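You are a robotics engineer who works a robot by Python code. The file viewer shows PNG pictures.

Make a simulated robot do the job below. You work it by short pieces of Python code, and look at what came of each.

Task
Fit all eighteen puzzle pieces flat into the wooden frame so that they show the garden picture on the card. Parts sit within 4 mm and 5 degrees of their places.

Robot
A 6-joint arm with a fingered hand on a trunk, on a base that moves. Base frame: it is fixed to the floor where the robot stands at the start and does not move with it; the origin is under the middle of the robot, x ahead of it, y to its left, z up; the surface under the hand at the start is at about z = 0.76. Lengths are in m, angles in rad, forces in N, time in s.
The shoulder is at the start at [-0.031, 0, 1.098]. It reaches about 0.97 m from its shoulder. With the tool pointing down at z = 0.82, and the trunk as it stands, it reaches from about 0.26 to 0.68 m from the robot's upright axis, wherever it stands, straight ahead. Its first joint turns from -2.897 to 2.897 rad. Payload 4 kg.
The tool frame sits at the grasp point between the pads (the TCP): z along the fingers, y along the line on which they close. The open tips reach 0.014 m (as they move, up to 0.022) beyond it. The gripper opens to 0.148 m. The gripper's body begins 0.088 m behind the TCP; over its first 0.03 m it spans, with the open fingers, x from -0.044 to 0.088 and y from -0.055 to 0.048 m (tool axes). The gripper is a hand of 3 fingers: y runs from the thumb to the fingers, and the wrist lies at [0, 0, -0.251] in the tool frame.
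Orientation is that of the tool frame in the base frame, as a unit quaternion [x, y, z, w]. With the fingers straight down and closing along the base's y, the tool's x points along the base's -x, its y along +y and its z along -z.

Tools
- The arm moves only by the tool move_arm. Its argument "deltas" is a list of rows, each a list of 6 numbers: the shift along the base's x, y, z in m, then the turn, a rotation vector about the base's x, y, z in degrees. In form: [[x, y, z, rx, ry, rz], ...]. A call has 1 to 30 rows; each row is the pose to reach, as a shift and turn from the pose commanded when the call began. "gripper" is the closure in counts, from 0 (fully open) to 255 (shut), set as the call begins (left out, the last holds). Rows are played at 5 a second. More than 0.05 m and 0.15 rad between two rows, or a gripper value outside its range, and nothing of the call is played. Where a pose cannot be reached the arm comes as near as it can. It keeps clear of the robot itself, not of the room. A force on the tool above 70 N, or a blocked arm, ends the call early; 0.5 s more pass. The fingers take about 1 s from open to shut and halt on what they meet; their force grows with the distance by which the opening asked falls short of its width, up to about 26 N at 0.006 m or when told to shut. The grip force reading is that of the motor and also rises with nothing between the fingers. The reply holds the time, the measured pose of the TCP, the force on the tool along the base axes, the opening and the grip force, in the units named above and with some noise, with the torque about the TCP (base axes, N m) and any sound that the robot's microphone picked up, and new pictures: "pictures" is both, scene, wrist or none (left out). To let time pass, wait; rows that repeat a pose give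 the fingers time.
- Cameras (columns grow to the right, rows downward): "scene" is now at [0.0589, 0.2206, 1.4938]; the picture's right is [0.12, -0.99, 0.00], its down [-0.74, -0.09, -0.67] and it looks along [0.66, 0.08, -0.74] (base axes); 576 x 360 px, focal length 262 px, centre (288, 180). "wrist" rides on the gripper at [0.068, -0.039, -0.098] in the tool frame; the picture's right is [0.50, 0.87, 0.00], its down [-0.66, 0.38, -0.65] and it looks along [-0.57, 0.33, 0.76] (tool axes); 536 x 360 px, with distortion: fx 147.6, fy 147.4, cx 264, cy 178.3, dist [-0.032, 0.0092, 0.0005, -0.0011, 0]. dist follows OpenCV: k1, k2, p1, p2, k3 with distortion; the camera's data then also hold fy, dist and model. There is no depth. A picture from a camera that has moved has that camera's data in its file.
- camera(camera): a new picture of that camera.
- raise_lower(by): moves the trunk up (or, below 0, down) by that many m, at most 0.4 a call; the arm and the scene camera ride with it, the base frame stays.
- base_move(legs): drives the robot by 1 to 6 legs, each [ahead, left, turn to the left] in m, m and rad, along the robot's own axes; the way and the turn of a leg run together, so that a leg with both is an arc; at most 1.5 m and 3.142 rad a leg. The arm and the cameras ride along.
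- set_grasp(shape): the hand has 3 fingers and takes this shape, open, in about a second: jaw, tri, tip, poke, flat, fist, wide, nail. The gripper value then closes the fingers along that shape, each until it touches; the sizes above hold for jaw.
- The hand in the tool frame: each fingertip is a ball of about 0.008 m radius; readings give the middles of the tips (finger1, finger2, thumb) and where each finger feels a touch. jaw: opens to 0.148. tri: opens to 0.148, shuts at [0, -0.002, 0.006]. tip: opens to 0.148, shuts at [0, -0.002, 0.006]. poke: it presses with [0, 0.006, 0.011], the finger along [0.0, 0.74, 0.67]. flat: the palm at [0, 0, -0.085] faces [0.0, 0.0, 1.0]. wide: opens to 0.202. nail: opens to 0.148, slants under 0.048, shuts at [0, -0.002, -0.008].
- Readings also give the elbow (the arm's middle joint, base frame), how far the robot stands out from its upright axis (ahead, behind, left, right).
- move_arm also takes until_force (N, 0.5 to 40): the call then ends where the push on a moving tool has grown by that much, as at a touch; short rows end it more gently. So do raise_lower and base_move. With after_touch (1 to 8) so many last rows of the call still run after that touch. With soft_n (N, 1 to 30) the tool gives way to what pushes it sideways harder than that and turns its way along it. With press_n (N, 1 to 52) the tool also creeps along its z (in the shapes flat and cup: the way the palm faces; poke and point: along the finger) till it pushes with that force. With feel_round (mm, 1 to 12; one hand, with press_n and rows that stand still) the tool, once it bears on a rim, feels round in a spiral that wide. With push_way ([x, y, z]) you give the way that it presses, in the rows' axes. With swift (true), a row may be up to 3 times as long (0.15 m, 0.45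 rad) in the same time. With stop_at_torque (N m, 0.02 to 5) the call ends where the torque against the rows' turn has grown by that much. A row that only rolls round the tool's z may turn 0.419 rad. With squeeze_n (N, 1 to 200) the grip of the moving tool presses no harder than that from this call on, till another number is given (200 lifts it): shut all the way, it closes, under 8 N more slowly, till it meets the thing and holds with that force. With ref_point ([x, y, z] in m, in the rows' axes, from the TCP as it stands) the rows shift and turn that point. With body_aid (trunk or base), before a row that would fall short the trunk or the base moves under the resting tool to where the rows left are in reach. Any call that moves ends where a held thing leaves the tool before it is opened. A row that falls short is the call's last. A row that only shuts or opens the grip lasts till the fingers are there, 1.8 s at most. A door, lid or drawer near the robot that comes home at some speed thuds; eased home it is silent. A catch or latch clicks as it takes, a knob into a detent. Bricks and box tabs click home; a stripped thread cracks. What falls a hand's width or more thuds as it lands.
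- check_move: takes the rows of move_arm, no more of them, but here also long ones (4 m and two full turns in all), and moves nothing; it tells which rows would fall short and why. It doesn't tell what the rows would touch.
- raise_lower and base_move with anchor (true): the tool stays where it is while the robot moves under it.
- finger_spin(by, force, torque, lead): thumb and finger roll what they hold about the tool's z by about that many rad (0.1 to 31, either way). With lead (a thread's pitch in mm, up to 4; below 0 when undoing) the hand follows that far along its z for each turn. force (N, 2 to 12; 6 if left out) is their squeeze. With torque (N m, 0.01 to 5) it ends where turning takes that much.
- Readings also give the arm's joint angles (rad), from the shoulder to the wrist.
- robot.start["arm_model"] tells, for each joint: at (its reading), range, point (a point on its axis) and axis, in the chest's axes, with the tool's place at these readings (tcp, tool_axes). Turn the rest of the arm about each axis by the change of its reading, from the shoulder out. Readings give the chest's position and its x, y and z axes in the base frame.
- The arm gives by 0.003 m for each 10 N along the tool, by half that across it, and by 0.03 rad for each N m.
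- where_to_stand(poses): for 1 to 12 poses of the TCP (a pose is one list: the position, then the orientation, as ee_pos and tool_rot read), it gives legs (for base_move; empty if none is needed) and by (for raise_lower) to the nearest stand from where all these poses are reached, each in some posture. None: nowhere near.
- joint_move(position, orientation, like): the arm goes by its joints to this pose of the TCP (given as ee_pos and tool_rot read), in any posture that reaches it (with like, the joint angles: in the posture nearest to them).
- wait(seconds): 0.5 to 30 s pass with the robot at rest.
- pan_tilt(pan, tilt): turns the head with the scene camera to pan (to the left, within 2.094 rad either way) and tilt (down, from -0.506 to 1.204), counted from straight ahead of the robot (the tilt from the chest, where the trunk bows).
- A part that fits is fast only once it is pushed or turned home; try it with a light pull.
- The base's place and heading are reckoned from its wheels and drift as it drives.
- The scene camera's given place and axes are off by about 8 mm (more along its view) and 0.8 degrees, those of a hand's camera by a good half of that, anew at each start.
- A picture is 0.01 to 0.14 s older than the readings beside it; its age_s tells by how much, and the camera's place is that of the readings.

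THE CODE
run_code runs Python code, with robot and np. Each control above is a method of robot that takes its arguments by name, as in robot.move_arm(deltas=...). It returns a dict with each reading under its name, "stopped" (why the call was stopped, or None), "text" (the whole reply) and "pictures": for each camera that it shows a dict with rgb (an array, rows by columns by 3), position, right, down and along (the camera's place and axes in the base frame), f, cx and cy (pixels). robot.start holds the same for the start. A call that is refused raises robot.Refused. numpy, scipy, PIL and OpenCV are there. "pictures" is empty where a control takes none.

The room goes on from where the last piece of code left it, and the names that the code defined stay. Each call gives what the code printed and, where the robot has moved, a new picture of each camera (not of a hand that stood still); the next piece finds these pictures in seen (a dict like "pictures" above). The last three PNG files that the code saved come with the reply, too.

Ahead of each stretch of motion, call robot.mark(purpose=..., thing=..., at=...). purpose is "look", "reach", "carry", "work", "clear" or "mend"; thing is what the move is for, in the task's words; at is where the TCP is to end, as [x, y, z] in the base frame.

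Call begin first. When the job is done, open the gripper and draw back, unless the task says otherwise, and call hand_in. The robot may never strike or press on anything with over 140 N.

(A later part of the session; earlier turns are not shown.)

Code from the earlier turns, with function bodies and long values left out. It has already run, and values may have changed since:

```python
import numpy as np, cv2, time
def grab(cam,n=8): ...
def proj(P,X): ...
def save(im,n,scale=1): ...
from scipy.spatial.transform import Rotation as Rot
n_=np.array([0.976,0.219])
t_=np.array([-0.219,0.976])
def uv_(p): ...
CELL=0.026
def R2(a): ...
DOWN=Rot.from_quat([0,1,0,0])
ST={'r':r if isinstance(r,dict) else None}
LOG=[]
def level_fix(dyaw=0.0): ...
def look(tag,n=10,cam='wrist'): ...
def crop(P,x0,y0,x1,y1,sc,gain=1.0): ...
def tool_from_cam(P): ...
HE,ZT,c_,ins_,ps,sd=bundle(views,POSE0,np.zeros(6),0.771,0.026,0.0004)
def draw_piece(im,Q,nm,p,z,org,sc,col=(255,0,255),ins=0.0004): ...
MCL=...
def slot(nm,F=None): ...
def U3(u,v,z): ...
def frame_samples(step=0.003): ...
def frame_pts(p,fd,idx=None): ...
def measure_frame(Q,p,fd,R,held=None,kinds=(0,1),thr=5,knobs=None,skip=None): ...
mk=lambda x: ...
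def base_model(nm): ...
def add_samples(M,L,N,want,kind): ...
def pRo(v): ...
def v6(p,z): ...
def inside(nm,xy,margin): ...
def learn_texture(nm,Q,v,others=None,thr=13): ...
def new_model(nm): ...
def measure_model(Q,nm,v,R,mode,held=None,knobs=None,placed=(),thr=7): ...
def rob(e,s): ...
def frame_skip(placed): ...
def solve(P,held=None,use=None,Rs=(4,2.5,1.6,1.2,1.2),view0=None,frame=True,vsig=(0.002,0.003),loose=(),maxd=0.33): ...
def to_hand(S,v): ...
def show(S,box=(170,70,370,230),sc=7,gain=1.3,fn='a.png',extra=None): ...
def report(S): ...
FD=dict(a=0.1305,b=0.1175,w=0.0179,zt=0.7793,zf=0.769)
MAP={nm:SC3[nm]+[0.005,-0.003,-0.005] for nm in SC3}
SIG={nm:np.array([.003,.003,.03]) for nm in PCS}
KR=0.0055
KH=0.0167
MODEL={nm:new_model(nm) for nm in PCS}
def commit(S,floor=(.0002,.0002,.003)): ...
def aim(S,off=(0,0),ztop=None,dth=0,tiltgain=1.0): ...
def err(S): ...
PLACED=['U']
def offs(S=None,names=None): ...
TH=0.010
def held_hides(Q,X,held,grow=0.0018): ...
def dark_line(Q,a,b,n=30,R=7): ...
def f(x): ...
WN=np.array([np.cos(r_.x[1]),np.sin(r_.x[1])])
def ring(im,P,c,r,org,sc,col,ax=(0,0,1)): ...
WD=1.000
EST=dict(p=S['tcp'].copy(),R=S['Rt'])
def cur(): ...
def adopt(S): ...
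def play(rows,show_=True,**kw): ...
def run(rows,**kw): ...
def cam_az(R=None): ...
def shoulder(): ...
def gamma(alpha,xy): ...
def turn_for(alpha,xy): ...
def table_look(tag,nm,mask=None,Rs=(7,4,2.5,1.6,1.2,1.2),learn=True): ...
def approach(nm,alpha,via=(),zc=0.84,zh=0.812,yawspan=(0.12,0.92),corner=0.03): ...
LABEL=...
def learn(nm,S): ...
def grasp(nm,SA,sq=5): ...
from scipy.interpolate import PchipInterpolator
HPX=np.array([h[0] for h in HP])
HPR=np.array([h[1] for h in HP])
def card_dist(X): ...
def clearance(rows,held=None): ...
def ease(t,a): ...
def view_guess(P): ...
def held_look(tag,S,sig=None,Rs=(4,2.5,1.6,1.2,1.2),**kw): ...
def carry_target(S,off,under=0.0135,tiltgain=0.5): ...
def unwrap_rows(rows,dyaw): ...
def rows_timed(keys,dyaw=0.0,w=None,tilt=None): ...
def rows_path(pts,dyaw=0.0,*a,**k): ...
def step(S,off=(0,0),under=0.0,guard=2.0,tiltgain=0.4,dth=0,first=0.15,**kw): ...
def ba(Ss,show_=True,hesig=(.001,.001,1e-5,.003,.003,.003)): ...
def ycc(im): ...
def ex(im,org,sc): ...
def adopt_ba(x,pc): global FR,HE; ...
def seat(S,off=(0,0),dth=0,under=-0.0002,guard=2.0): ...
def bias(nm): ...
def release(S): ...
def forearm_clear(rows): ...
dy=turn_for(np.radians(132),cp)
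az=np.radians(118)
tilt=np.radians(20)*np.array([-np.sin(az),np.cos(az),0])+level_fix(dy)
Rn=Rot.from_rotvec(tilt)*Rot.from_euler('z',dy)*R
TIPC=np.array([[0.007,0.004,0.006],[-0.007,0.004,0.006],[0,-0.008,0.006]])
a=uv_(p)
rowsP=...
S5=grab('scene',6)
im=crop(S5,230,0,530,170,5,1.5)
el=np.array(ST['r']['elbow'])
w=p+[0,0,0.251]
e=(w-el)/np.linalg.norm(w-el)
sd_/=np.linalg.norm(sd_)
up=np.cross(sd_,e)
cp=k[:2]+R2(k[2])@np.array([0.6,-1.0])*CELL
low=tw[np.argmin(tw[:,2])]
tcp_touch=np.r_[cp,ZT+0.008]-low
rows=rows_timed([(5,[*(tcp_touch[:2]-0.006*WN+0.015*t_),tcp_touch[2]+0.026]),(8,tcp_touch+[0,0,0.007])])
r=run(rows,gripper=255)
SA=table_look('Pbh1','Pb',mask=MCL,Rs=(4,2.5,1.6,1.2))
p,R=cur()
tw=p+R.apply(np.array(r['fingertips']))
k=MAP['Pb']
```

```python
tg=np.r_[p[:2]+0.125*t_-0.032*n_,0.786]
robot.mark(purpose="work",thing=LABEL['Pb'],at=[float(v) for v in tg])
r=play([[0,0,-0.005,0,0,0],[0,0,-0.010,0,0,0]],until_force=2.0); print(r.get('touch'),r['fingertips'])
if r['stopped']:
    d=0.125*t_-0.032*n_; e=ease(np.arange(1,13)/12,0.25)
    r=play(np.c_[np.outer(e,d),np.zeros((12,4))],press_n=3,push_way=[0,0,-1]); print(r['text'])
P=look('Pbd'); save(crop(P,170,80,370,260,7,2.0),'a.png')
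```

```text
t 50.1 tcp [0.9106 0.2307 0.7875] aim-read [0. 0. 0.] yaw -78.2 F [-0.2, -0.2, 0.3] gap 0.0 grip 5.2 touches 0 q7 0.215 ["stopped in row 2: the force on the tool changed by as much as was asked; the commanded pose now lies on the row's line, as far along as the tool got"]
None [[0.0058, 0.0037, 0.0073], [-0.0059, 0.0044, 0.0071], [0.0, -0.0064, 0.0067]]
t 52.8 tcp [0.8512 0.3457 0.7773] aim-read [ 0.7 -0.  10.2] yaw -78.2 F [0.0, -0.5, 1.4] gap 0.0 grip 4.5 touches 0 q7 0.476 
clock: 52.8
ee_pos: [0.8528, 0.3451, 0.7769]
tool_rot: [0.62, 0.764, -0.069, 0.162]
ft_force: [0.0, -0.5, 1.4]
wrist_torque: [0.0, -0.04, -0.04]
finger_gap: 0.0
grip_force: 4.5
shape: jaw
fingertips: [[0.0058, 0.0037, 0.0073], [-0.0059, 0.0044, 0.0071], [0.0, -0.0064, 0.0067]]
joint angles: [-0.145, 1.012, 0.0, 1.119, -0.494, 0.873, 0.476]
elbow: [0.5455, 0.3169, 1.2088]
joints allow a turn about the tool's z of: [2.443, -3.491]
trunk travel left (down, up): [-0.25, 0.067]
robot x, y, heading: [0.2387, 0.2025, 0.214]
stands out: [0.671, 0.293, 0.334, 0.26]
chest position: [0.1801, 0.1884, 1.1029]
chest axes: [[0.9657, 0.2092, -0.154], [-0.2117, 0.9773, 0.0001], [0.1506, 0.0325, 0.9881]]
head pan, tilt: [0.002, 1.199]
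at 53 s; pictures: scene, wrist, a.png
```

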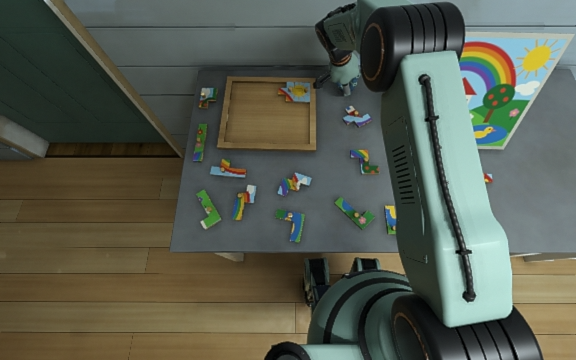

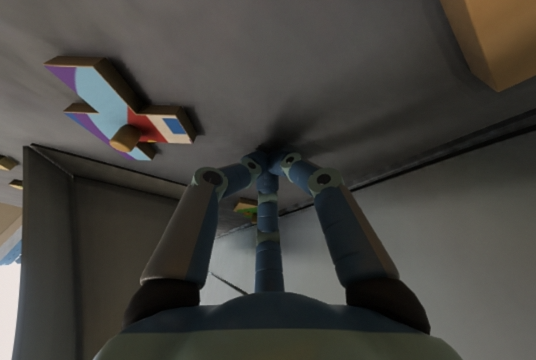

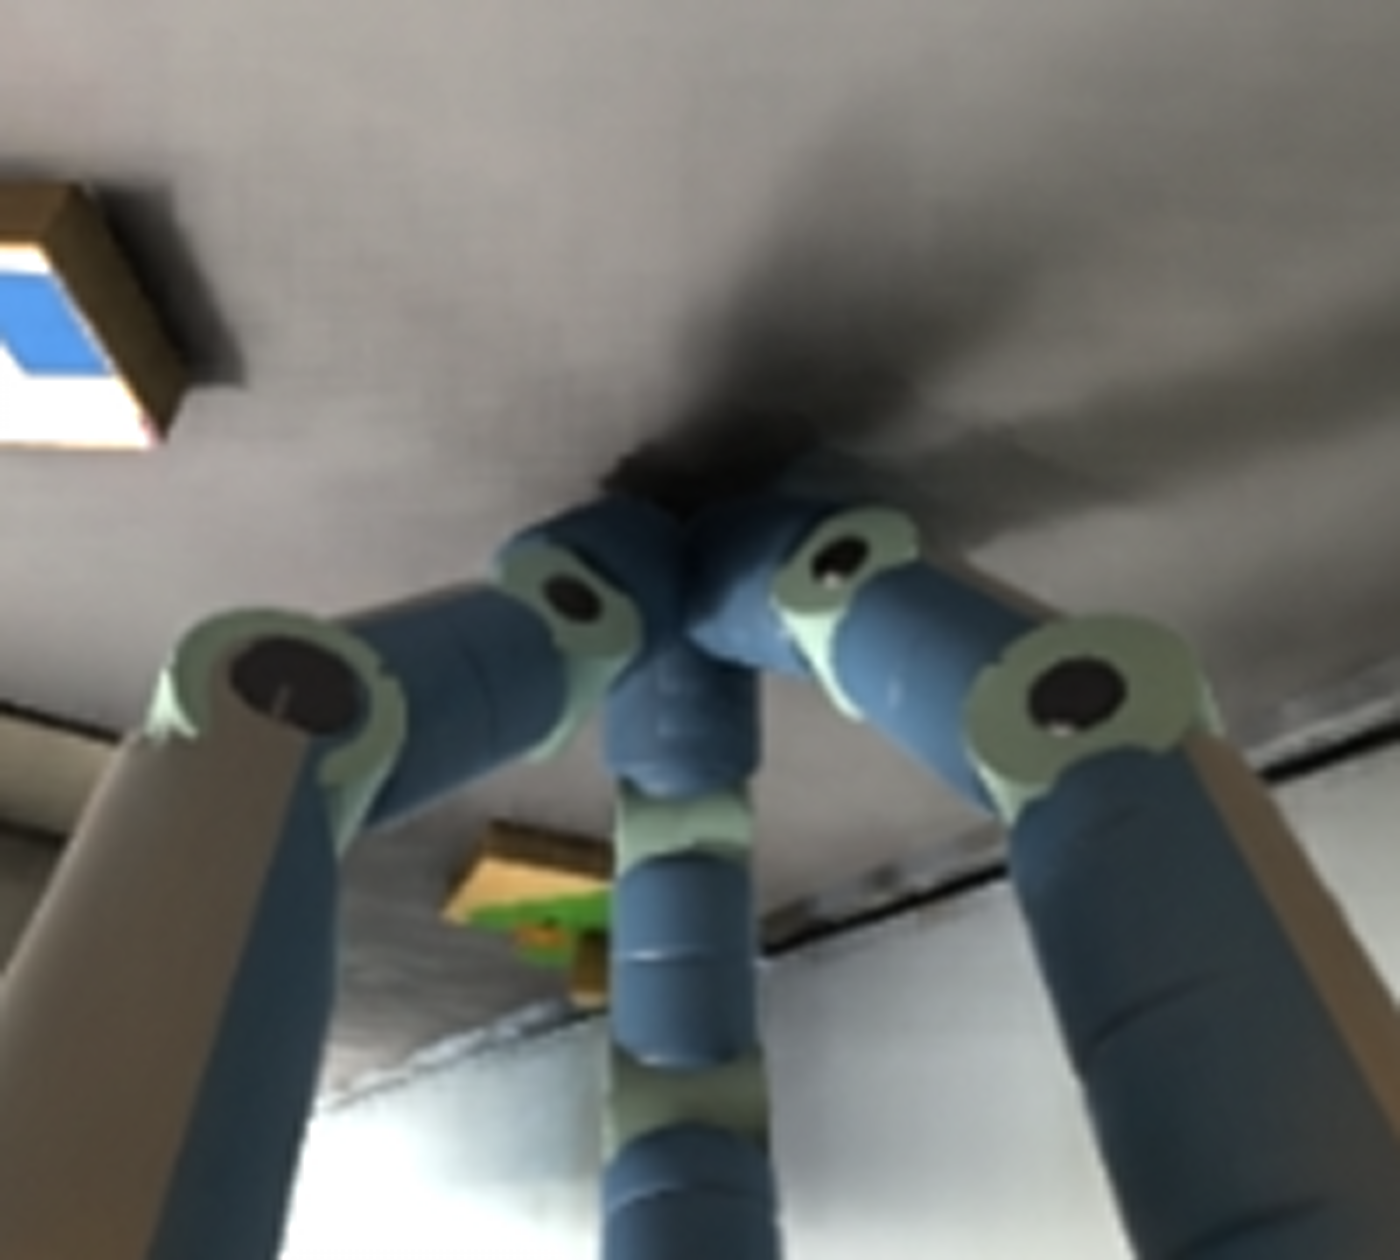

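```python
EST['p'],EST['R']=tool_from_cam(ST['P']); SIG['Pb']=np.array([.006,.006,.1]); k0=MAP['Pb'].copy()
SA=table_look('Pbd2','Pb',mask=MCL,Rs=(4,2.5,1.6,1.2)); print((MAP['Pb']-k0)*[1e3,1e3,57.3],SA['psd']['Pb']*[1e3,1e3,57.3])
def ex(im,org,sc): draw_piece(im,SA['Q'],'Pb',k0,ZT,org,sc)
show(SA,(210,170,300,240),14,gain=2.2,extra=ex)
```

```text
view [ 1.  -0.4  0.1  0.  -1.6  3.7] +- [0.3 0.1 0.1 1.2 1.8 1.5] {'Fb': (143, 165, 0.11), 'Pb': (56, 56, 0.04), 'FR': (2, 2, 0.12)}
Pb at [0.9376 0.216 ] -161.0 knob in tool [-132.9   53.5   59.3]
[ 0.81420233  0.83481725 -0.36737229] [0.57863983 0.8695302  0.49929541]
at 53 s; pictures: a.png
```

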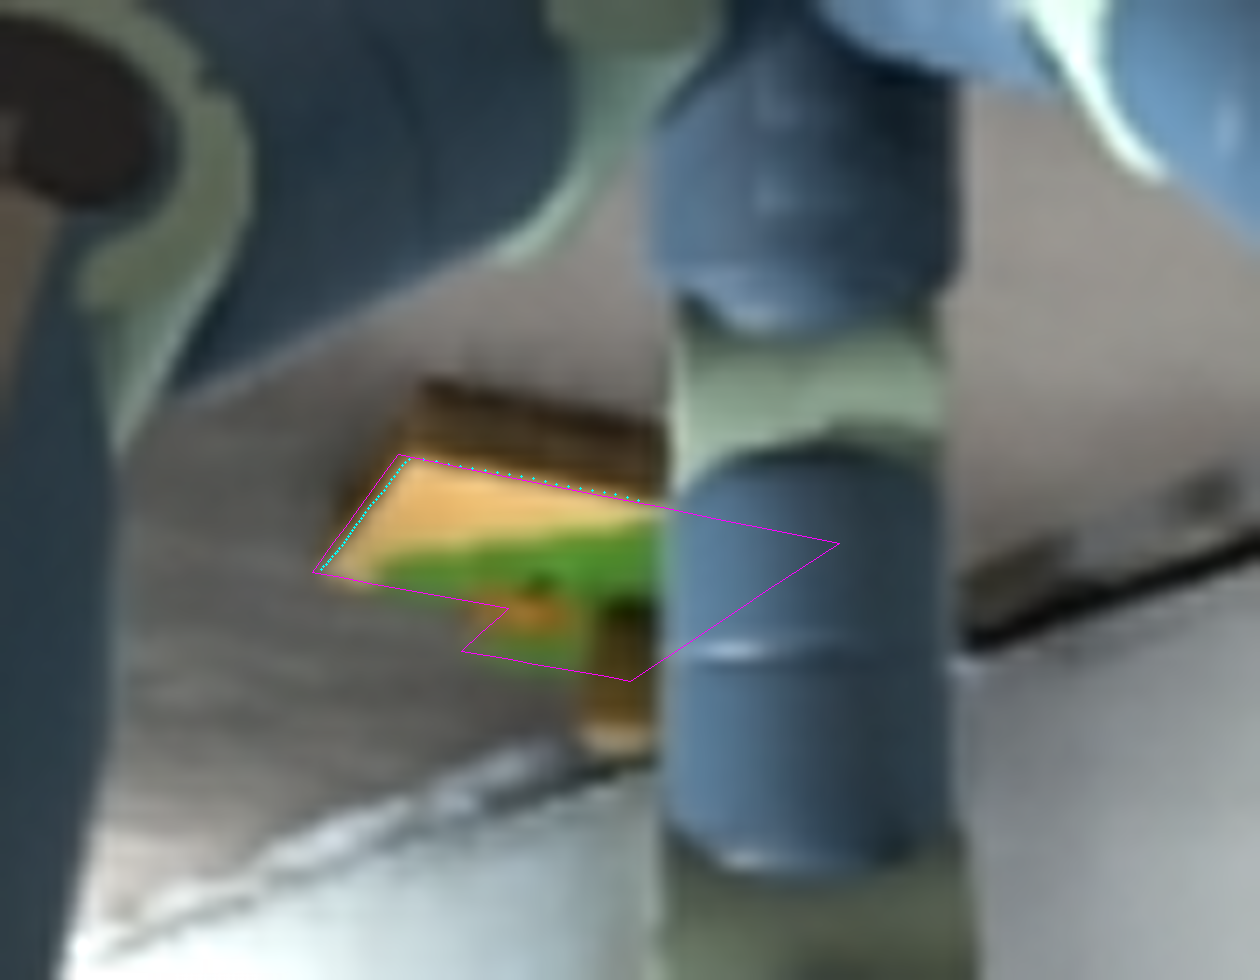

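```python
k=MAP['Pb']; cp=k[:2]+R2(k[2])@np.array([0.55,-0.9])*CELL; p,R=cur()
tw=R.apply(TIPC); low=tw[np.argmin(tw[:,2])]; T0=np.r_[cp-low[:2],0.7885]
robot.mark(purpose="mend",thing=LABEL['Pb'],at=[float(v) for v in T0])
rows=rows_timed([(2,p+[0.003,-0.008,0.018]),(7,T0+[-0.003,0.008,0.014]),(10,T0)]); print(np.round(clearance(rows),3).min(1),forearm_clear(rows).min())
run(rows)
r=play(np.zeros((6,6)),press_n=4,push_way=[0,0,-1]); print(r.get('touch'),r['fingertips'])
P0=look('Pbe')
dirn=(0.125*t_-0.032*n_); dirn/=np.linalg.norm(dirn)
robot.mark(purpose="work",thing=LABEL['Pb'],at=[float(v) for v in tg])
if r['ft_force'][2]>2:
    r=play(np.c_[np.outer([0.001,0.003,0.006,0.009],dirn),np.zeros((4,4))],press_n=4,push_way=[0,0,-1])
P=look('Pbf'); save(np.concatenate([crop(P0,200,100,340,220,6,2.0),crop(P,200,100,340,220,6,2.0)],1),'a.png')
```

```text
[0.018 0.046] 0.08272203351284403
t 55.3 tcp [0.9129 0.2285 0.7887] aim-read [ 0.  -0.5 -0.2] yaw -78.3 F [0.1, 0.4, -0.9] gap 0.0 grip 4.6 touches 0 q7 0.206 
t 56.6 tcp [0.9125 0.2285 0.7875] aim-read [ 0.3 -0.6  1. ] yaw -78.3 F [-1.0, -0.1, 3.7] gap 0.0 grip 5.6 touches 0 q7 0.208 ['mean force: [-0.39, 0.05, 3.03]']
None [[0.0051, 0.0043, 0.0072], [-0.0061, 0.003, 0.0075], [0.0, -0.0064, 0.0067]]
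t 57.9 tcp [0.9094 0.2372 0.7868] aim-read [-0.6 -1.2  1.7] yaw -78.3 F [1.0, -2.1, 4.0] gap 0.0 grip 5.2 touches 0 q7 0.229
at 58 s; pictures: scene, wrist, a.png
```

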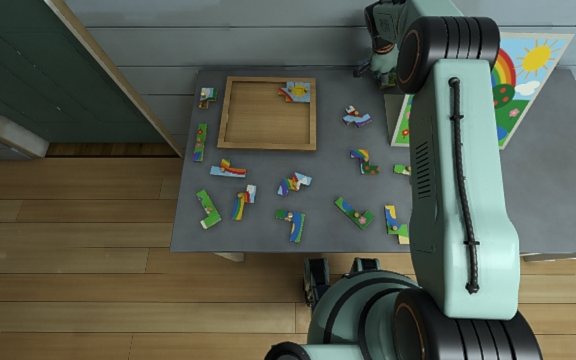

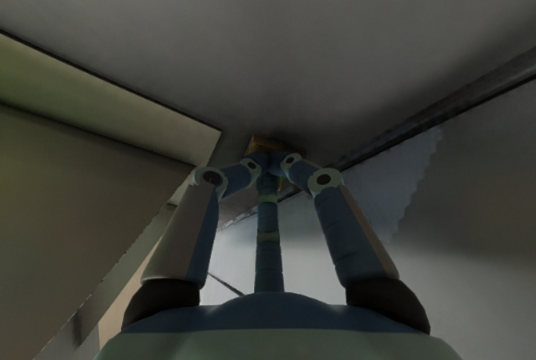

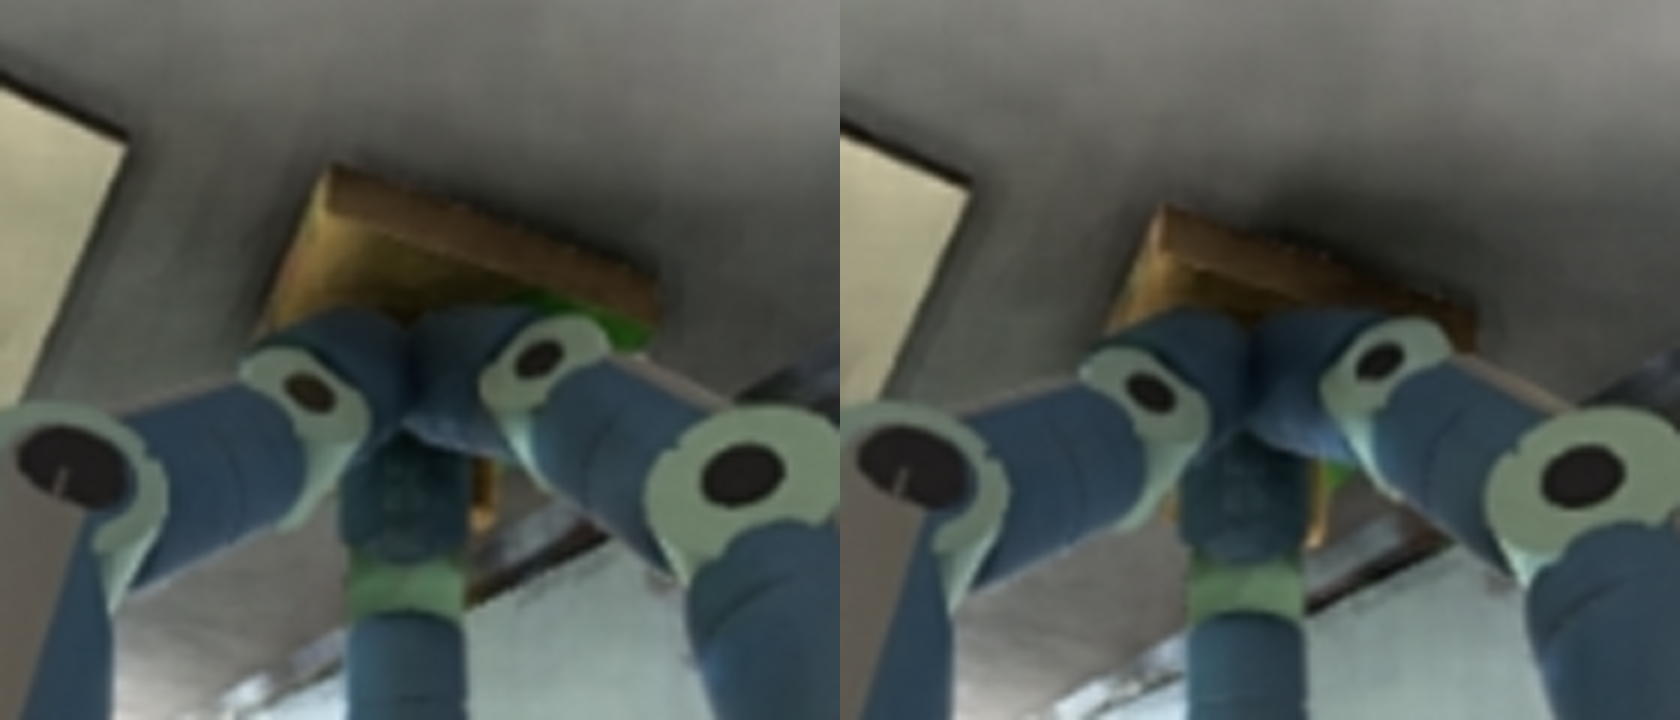

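```python
EST['p'],EST['R']=tool_from_cam(ST['P'])
HP_open=(HPX.copy(),HPR.copy()); HPc=[([0.073,-0.042,-0.103],0.021),([0,0,-0.11],0.052),([0,0,-0.16],0.038),([0,0,-0.2],0.045),([0,0,-0.251],0.052)]
for a_ in np.radians([30,150,270]):
    for r_,z_,rr in[(0.0065,0.007,0.009),(0.024,-0.009,0.011),(0.048,-0.040,0.013),(0.046,-0.065,0.013),(0.042,-0.09,0.013)]: HPc.append(([r_*np.cos(a_),r_*np.sin(a_),z_],rr))
HPX=np.array([h[0] for h in HPc]); HPR=np.array([h[1] for h in HPc])
p,R=cur(); k=MAP['Pb']; TIPS=np.array([[0.0056,0.0037,0.0072],[-0.006,0.0037,0.0072],[0,-0.0064,0.0067]]); res_=[]
for tau in(24,28,32,36):
  for az in(118,126,134,142):
    for al in(az-8,az,az+8):
        Rn=Rot.from_rotvec(np.radians(tau)*np.array([-np.sin(np.radians(az)),np.cos(np.radians(az)),0]))*Rot.from_euler('z',np.radians(al+150))*DOWN
        tw=Rn.apply(TIPS); m=(tw[0]+tw[2])/2; e=(tw[0]-tw[2])[:2]; v=np.array([-e[1],e[0]])/np.linalg.norm(e); v*=np.sign(v@t_)
        T=np.r_[k[:2]-v*0.0185-m[:2],ZT+0.0115-m[2]]; row=[[*(T-p),*np.degrees((Rn*R.inv()).as_rotvec())]]
        w,c=clearance(row); f=forearm_clear(row); X=T+Rn.apply(HPX)
        res_.append((min(w[0]-0.002,f[0]-0.06,c[0]-0.01),tau,az,al,w[0],c[0],f[0],(X[:,2]-HPR).min()-ZT,T,Rn,v))
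res_.sort(key=lambda a:-a[0])
for a_ in res_[:10]: print(np.round(a_[:8],4))
```

```text
[  0.0052  36.     142.     134.       0.0072   0.0323   0.076    0.0019]
[  0.0039  32.     142.     134.       0.0059   0.0246   0.0651   0.0019]
[  0.003   36.     142.     142.       0.005    0.0345   0.0771   0.0024]
[  0.0022  36.     134.     134.       0.0042   0.0505   0.0874   0.0024]
[  0.0012  32.     134.     134.       0.0032   0.0414   0.0758   0.0024]
[  0.      28.     134.     134.       0.002    0.0342   0.065    0.0024]
[ -0.      32.     142.     142.       0.002    0.0269   0.0663   0.0024]
[ -0.0006  36.     134.     126.       0.0014   0.0484   0.0862   0.0019]
[ -0.0007  36.     126.     134.       0.0013   0.0677   0.0967   0.0019]
[ -0.0008  36.     134.     142.       0.0012   0.0526   0.0888   0.0019]
at 58 s; pictures: none, as the robot has not moved
```

```python
res_=[]
for tau in(32,36,40,44):
  for az in(134,140,146,152,158):
    for al in range(az-30,az+1,5):
        Rn=Rot.from_rotvec(np.radians(tau)*np.array([-np.sin(np.radians(az)),np.cos(np.radians(az)),0]))*Rot.from_euler('z',np.radians(al+150))*DOWN
        tw=Rn.apply(TIPS); m=(tw[0]+tw[2])/2; e=(tw[0]-tw[2])[:2]; v=np.array([-e[1],e[0]])/np.linalg.norm(e); v*=np.sign(v@t_)
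        T=np.r_[k[:2]-v*0.0175-m[:2],ZT+0.012-m[2]]; row=[[*(T-p),*np.degrees((Rn*R.inv()).as_rotvec())]]
        w,c=clearance(row); f=forearm_clear(row); X=T+Rn.apply(HPX)
        res_.append((min(w[0],f[0]-0.06,c[0]-0.01),tau,az,al,w[0],c[0],f[0],(X[:,2]-HPR).min()-ZT,np.argmin(WD-X[:,:2]@WN-HPR),np.degrees(np.arctan2(v[1],v[0])),(tw[0]-tw[2])[2],T,Rn,v))
res_.sort(key=lambda a:-a[0])
for a_ in res_[:14]: print(np.round(a_[:11],4))
for t in('Pbh1','Pbd2'):
    Pp=[q for q in LOG if q['tag']==t][0]; st=Pp['state']; Sx=Pp['S']; X=Sx['tcp']+Sx['Rt'].apply(HPX); b=st['robot x, y, heading']; print(t,st['stands out'][0],((X[:,:2]-b[:2])@np.array([np.cos(b[2]),np.sin(b[2])])+HPR).max().round(4))
```

```text
[  0.0127  44.     152.     142.       0.0127   0.0253   0.076    0.0022  11.     142.3308   0.0012]
[  0.0125  44.     152.     137.       0.0125   0.0242   0.0752   0.0018   6.     138.6416   0.0019]
[  0.0123  44.     152.     132.       0.0123   0.0232   0.0745   0.0015   6.     134.8681   0.0025]
[  0.0122  44.     152.     127.       0.0122   0.0223   0.0738   0.0007   6.     130.9829   0.0032]
[  0.0121  44.     146.     141.       0.0121   0.0412   0.089    0.0025   6.     139.9626   0.0005]
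[  0.0117  44.     146.     136.       0.0117   0.0401   0.0882   0.0022   6.     136.3308   0.0012]
[  0.0113  44.     152.     122.       0.0113   0.0214   0.0733  -0.0002   7.     126.9581   0.0038]
[  0.0113  44.     140.     140.       0.0113   0.0566   0.1009   0.0029   6.     137.5632  -0.0002]
[  0.0113  40.     146.     136.       0.0113   0.0318   0.079    0.0022   7.     135.9534   0.001 ]
[  0.0109  40.     146.     141.       0.0109   0.033    0.0799   0.0025  11.     139.8127   0.0004]
[  0.0107  44.     146.     131.       0.0107   0.0391   0.0874   0.0018   7.     132.6416   0.0019]
[  0.0101  44.     152.     147.       0.0101   0.0264   0.0768   0.0025  11.     145.9626   0.0005]
[  0.0097  44.     146.     146.       0.0097   0.0423   0.0899   0.0029  11.     143.5632  -0.0002]
[  0.0096  36.     146.     136.       0.01     0.0239   0.0696   0.0023   7.     135.6248   0.0009]
Pbh1 0.703 0.705
Pbd2 0.671 0.6717
at 58 s; pictures: none, as the robot has not moved
```

```python
def rows_keys(keys):
    """keys: (row, place, orientation), turns under 180 degrees"""
    p,R=cur(); ks=[0]+[a[0] for a in keys]; V=np.array([np.zeros(6)]+[np.r_[np.array(q)-p,np.degrees((Rq*R.inv()).as_rotvec())] for _,q,Rq in keys]); n=ks[-1]
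    rows=PchipInterpolator([-1]+ks+[n+1],np.r_[V[:1],V,V[-1:]])(np.arange(1,n+1)); Rs=Rot.from_rotvec(np.radians(np.r_[np.zeros((1,3)),rows[:,3:]]))
    assert np.linalg.norm(np.diff(np.r_[np.zeros((1,3)),rows[:,:3]],axis=0),axis=1).max()<0.0495 and (Rs[1:]*Rs[:-1].inv()).magnitude().max()<0.149
    return rows.round(5).tolist()
def knob_clear(rows,skip=(),held=None):
    p,R=cur(); K=np.array([np.r_[MAP[n][:2],(FD['zf']+TH if n in PLACED else ZT)+KH] for n in MAP if n not in skip]); out=[]
    rows=np.array(rows); rr=np.r_[np.zeros((1,6)),rows]; fine=np.concatenate([np.linspace(rr[i],rr[i+1],4)[1:] for i in range(len(rows))])
    for l in fine:
        D=Rot.from_rotvec(np.radians(l[3:])); X=p+l[:3]+(D*R).apply(HPX); r_=HPR
        if held is not None:
            Rp,o=pRo(held['hw']); M=MODEL[held['hname']]; Y=(M['L'][M['kind']==0][::3]-[0,0,TH])@Rp.T+o; X=np.r_[X,p+l[:3]+D.apply(Y-p)]; r_=np.r_[HPR,np.zeros(len(Y))]
        dr=np.maximum(np.linalg.norm(X[:,None,:2]-K[None,:,:2],axis=2)-KR,0); dz=np.maximum(X[:,None,2]-K[None,:,2],0); out.append((np.hypot(dr,dz)-r_[:,None]).min())
    return np.array(out).reshape(-1,3).min(1)
tau,az,al=40,146,138
RH=Rot.from_rotvec(np.radians(tau)*np.array([-np.sin(np.radians(az)),np.cos(np.radians(az)),0]))*Rot.from_euler('z',np.radians(al+150))*DOWN
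def hook_pose(Rn,k,back=0.0185,h=0.012):
    tw=Rn.apply(TIPS); m=(tw[0]+tw[2])/2; e=(tw[0]-tw[2])[:2]; v=np.array([-e[1],e[0]])/np.linalg.norm(e); v*=np.sign(v@t_)
    return np.r_[k[:2]-v*back-m[:2],ZT+h-m[2]],v
TH_,vdir=hook_pose(RH,k); p,R=cur(); Rmid=Rot.from_rotvec((RH*R.inv()).as_rotvec()*0.12)*R
rows=rows_keys([(2,p+[0,0.002,0.018],Rmid),(7,np.r_[(p[:2]+TH_[:2])/2,0.812],RH),(11,np.r_[TH_[:2]-0.003*WN,0.808],RH)])
print(np.round(clearance(rows),3),forearm_clear(rows).round(3),knob_clear(rows).round(3),sep='\n')
robot.mark(purpose="reach",thing=LABEL['Pb'],at=[float(v) for v in TH_])
assert clearance(rows)[0].min()>0.008 and forearm_clear(rows).min()>0.07
r=run(rows); print(r['stands out'],r['joint angles'],r['fingertips'],'gap to wall',WD-0.2759-r['stands out'][0])
P=look('Pbi'); save(crop(P,130,60,400,300,5,2.2),'a.png')
```

```text
[[0.021 0.024 0.028 0.031 0.031 0.03  0.027 0.023 0.019 0.015 0.014]
 [0.056 0.056 0.054 0.052 0.05  0.046 0.042 0.04  0.035 0.03  0.028]]
[0.094 0.099 0.101 0.102 0.103 0.102 0.098 0.093 0.086 0.081 0.078]
[0.01  0.014 0.017 0.015 0.014 0.01  0.008 0.007 0.006 0.007 0.008]
t 60.4 tcp [0.9457 0.2027 0.8064] aim-read [0.5 0.8 1.6] yaw -71.9 F [0.2, -0.3, 0.0] gap 0.0 grip 4.8 touches 0 q7 0.881 
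[0.714, 0.293, 0.334, 0.26] [0.052, 0.956, 0.0, 1.297, -1.203, 0.48, 0.881] [[0.0058, 0.0038, 0.0067], [-0.0061, 0.0042, 0.0069], [0.0, -0.0064, 0.0067]] gap to wall 0.010099999999999998
at 60 s; pictures: scene, wrist, a.png
```

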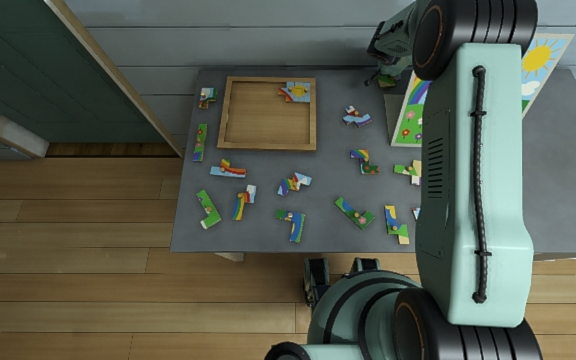

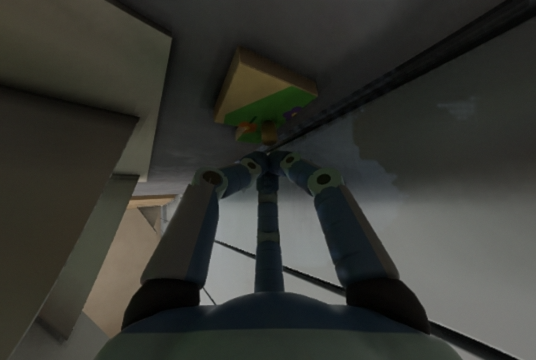

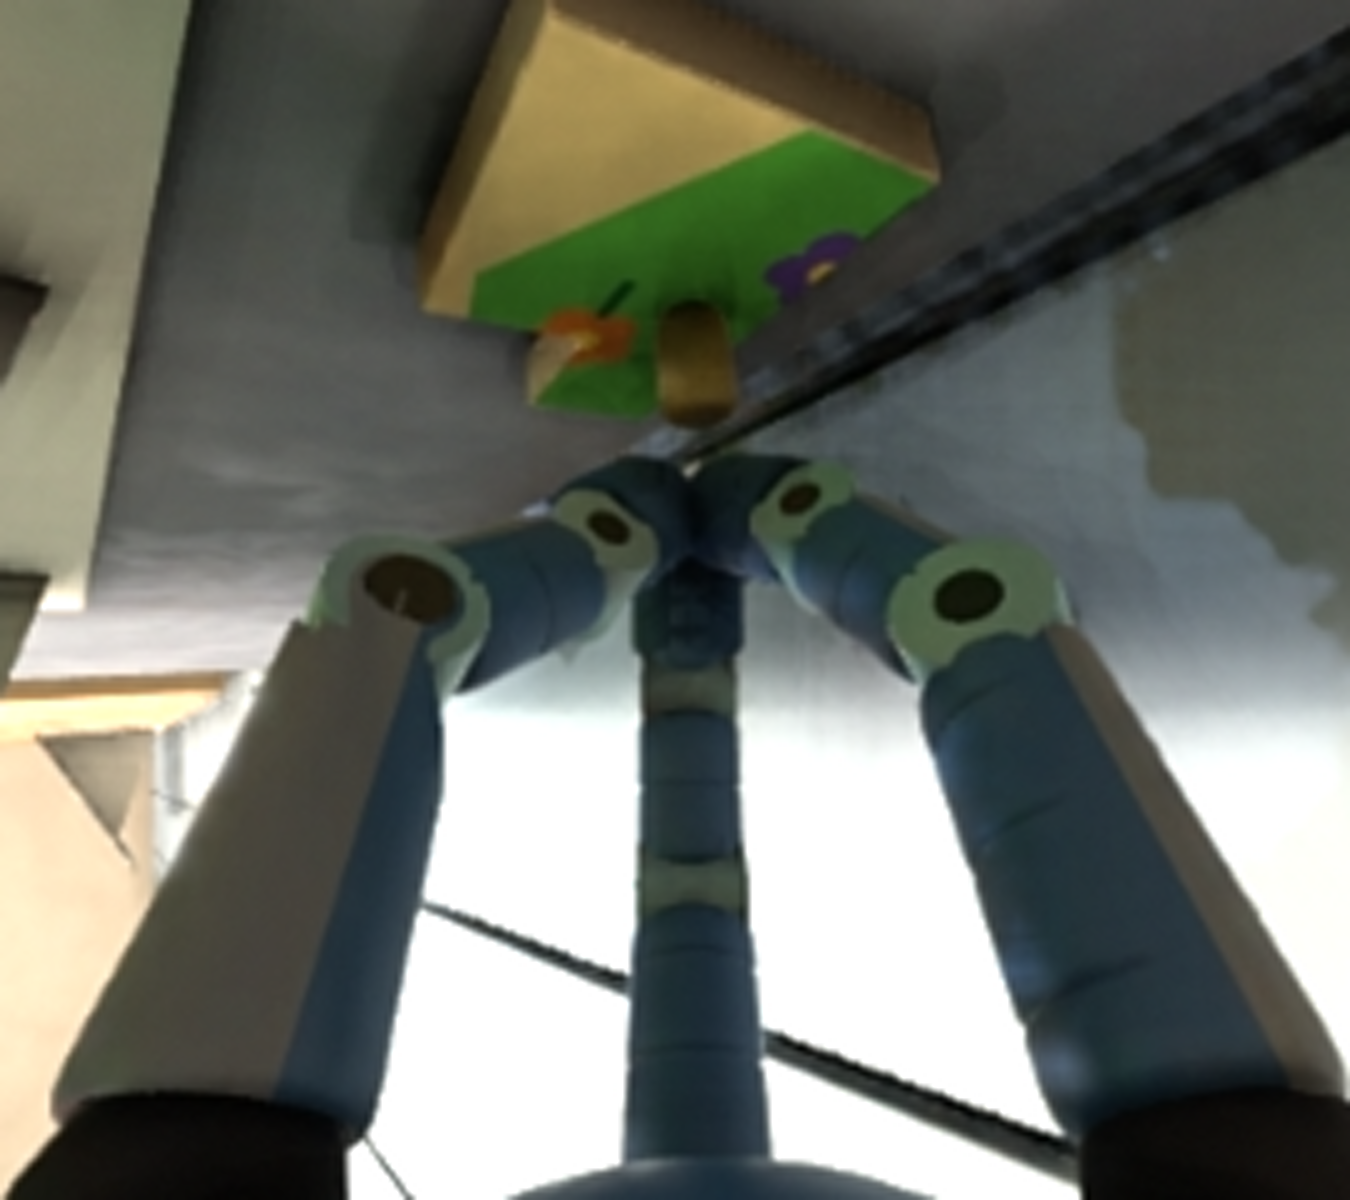

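```python
SIG['Pb']=np.array([.002,.002,.03])
MSH=MCL|np.roll(MCL,3,1)|np.roll(MCL,-3,1)
SA=table_look('Pbj','Pb',mask=MSH,Rs=(6,4,2.5,1.6,1.2)); p,R=cur(); k=MAP['Pb']
TH_,vdir=hook_pose(R,k,back=0.018); d=TH_-p; print(d*1e3,np.degrees(np.arctan2(vdir[1],vdir[0])))
assert np.linalg.norm(d[:2])<0.007
rows=[[d[0],d[1],d[2]*.2,0,0,0],[*d,0,0,0]]; print(knob_clear(rows),clearance(rows))
r=play(rows,until_force=2.0); print(r['stands out'])
SA=table_look('Pbk','Pb',mask=MSH,Rs=(4,2.5,1.6,1.2)); p,R=cur(); k=MAP['Pb']
tw=p+R.apply(TIPS); print('tips: distance to the knob axis, height over the piece',np.c_[np.linalg.norm(tw[:,:2]-k[:2],axis=1),tw[:,2]-ZT]*1e3)
show(SA,(170,80,370,240),7,gain=2.5)
```

```text
view [ 0.4  0.6 -0.1  1.7 -1.3 -0.1] +- [1.2 1.2 0.2 2.3 2.6 3. ] {'Pb': (85, 101, 0.12), 'FR': (0, 0, 0)}
Pb at [0.9374 0.2158] -160.7 knob in tool [ 29.8 -16.4  18. ]
[  2.45534756   1.02798743 -16.10016015] 137.6195154447085
[0.00649765 0.00314618] (array([0.01155859, 0.01155859]), array([0.02854731, 0.03058194]))
t 61.5 tcp [0.9475 0.2056 0.7907] aim-read [ 1.  -1.4 -0.6] yaw -71.9 F [0.0, 0.1, -0.2] gap 0.0 grip 5.1 touches 0 q7 0.902 
[0.716, 0.293, 0.334, 0.26]
view [ 0.7 -1.1 -0.2  1.1 -0.6  0.5] +- [1.2 1.2 0.2 2.4 2.5 2.8] {'Pb': (72, 83, 0.14), 'FR': (0, 0, 0)}
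Pb at [0.937  0.2166] -160.9 knob in tool [ 21.9 -12.3   4.8]
tips: distance to the knob axis, height over the piece [[19.13066368 12.76807067]
 [26.38521722 18.59837628]
 [19.39986092 11.94458262]]
at 61 s; pictures: scene, wrist, a.png
```

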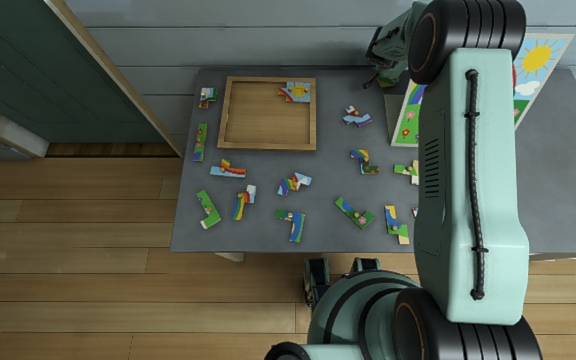

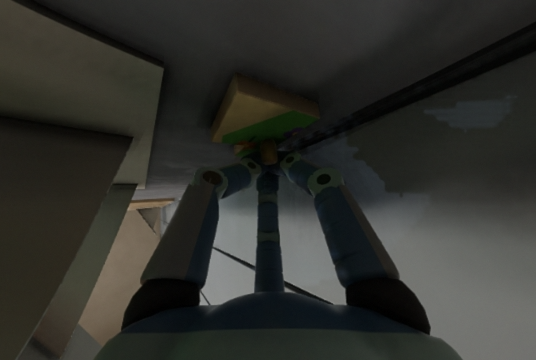

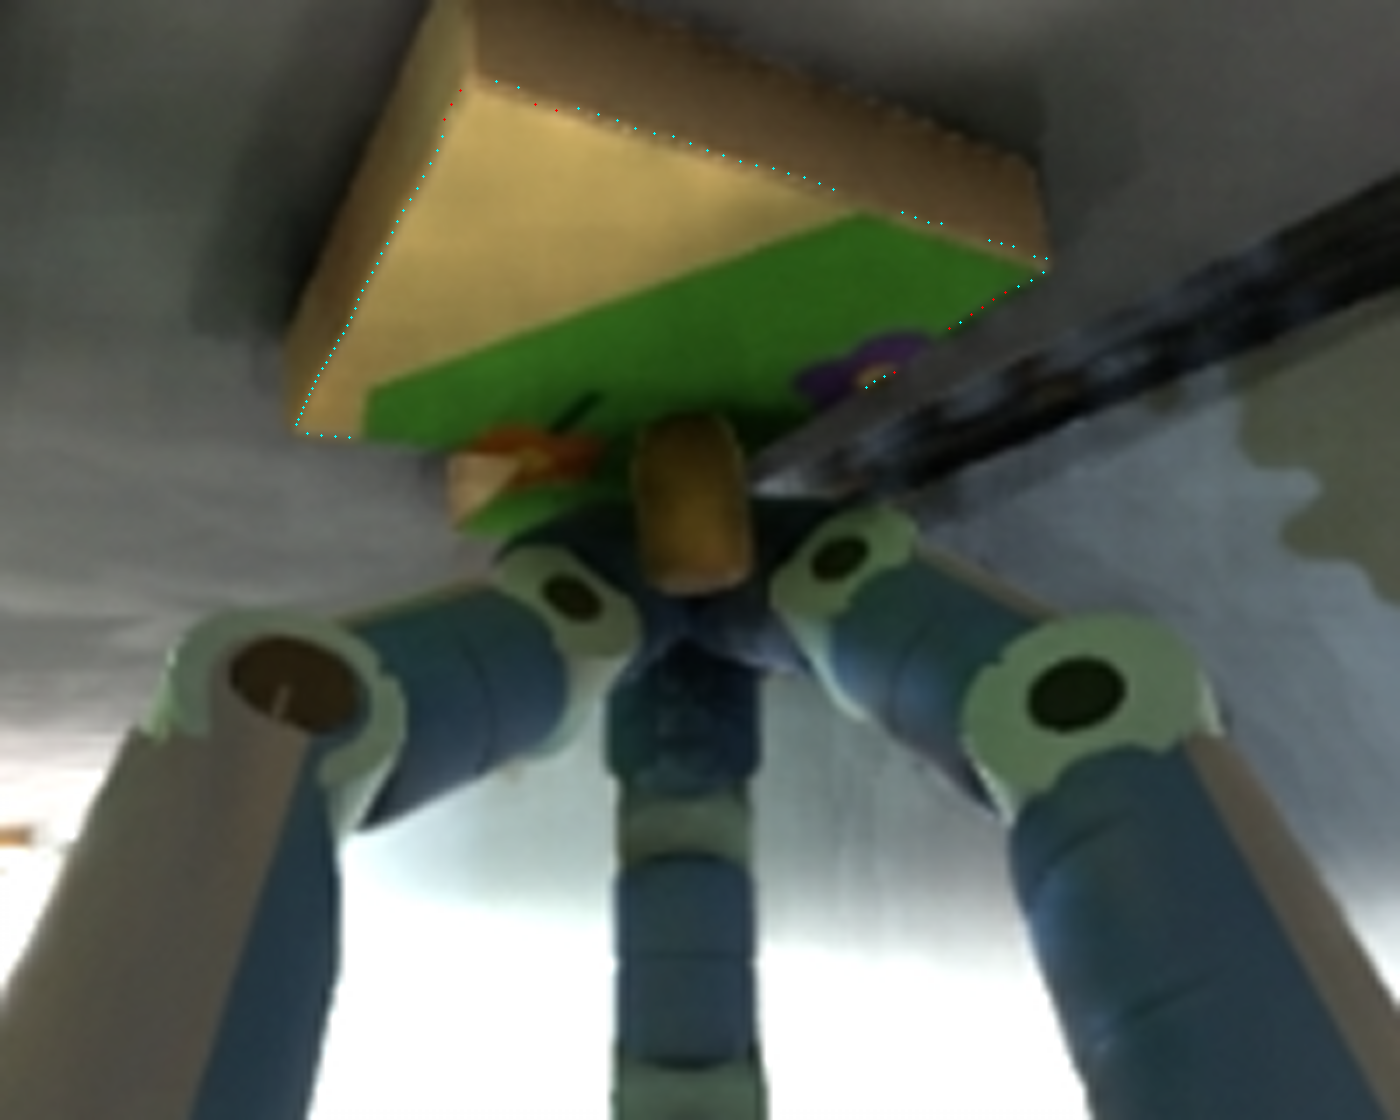

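```python
p,R=cur(); k=MAP['Pb']; kk=np.r_[k[:2],p[2]]
def dragkey(n,dk,yaw):
    D=Rot.from_euler('z',np.radians(yaw)); return (n,kk+np.r_[dk,-0.0005]+D.apply(p-kk),D*R)
dv=lambda a,l:l*np.array([np.cos(np.radians(a)),np.sin(np.radians(a))])
rows=rows_keys([dragkey(3,dv(136,0.012),0),dragkey(7,dv(126,0.055),-9),dragkey(15,dv(118,0.138),-16)])
print(np.round(clearance(rows),3),forearm_clear(rows).round(3),knob_clear(rows,skip=['Pb']).round(3),sep='\n')
robot.mark(purpose="work",thing=LABEL['Pb'],at=[float(v) for v in p+np.array(rows[-1][:3])])
assert clearance(rows)[0].min()>0.008 and knob_clear(rows,skip=['Pb']).min()>0.005
r=run(rows)
P=look('Pbl'); save(crop(P,150,40,390,240,6,1.8),'a.png')
```

```text
[[0.013 0.015 0.019 0.022 0.024 0.026 0.028 0.03  0.032 0.033 0.035 0.036 0.037 0.038 0.038]
 [0.032 0.034 0.038 0.047 0.061 0.074 0.086 0.095 0.101 0.109 0.118 0.127 0.134 0.139 0.141]]
[0.079 0.083 0.087 0.096 0.111 0.127 0.141 0.154 0.168 0.182 0.196 0.208 0.218 0.225 0.228]
[0.068 0.065 0.06  0.056 0.054 0.054 0.055 0.058 0.062 0.06  0.055 0.043 0.033 0.027 0.025]
t 64.8 tcp [0.8807 0.3221 0.7893] aim-read [-1.1  1.7  0.7] yaw -87.8 F [0.0, 0.8, 0.0] gap 0.0 grip 2.9 touches 0 q7 1.148
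at 65 s; pictures: scene, wrist, a.png
```

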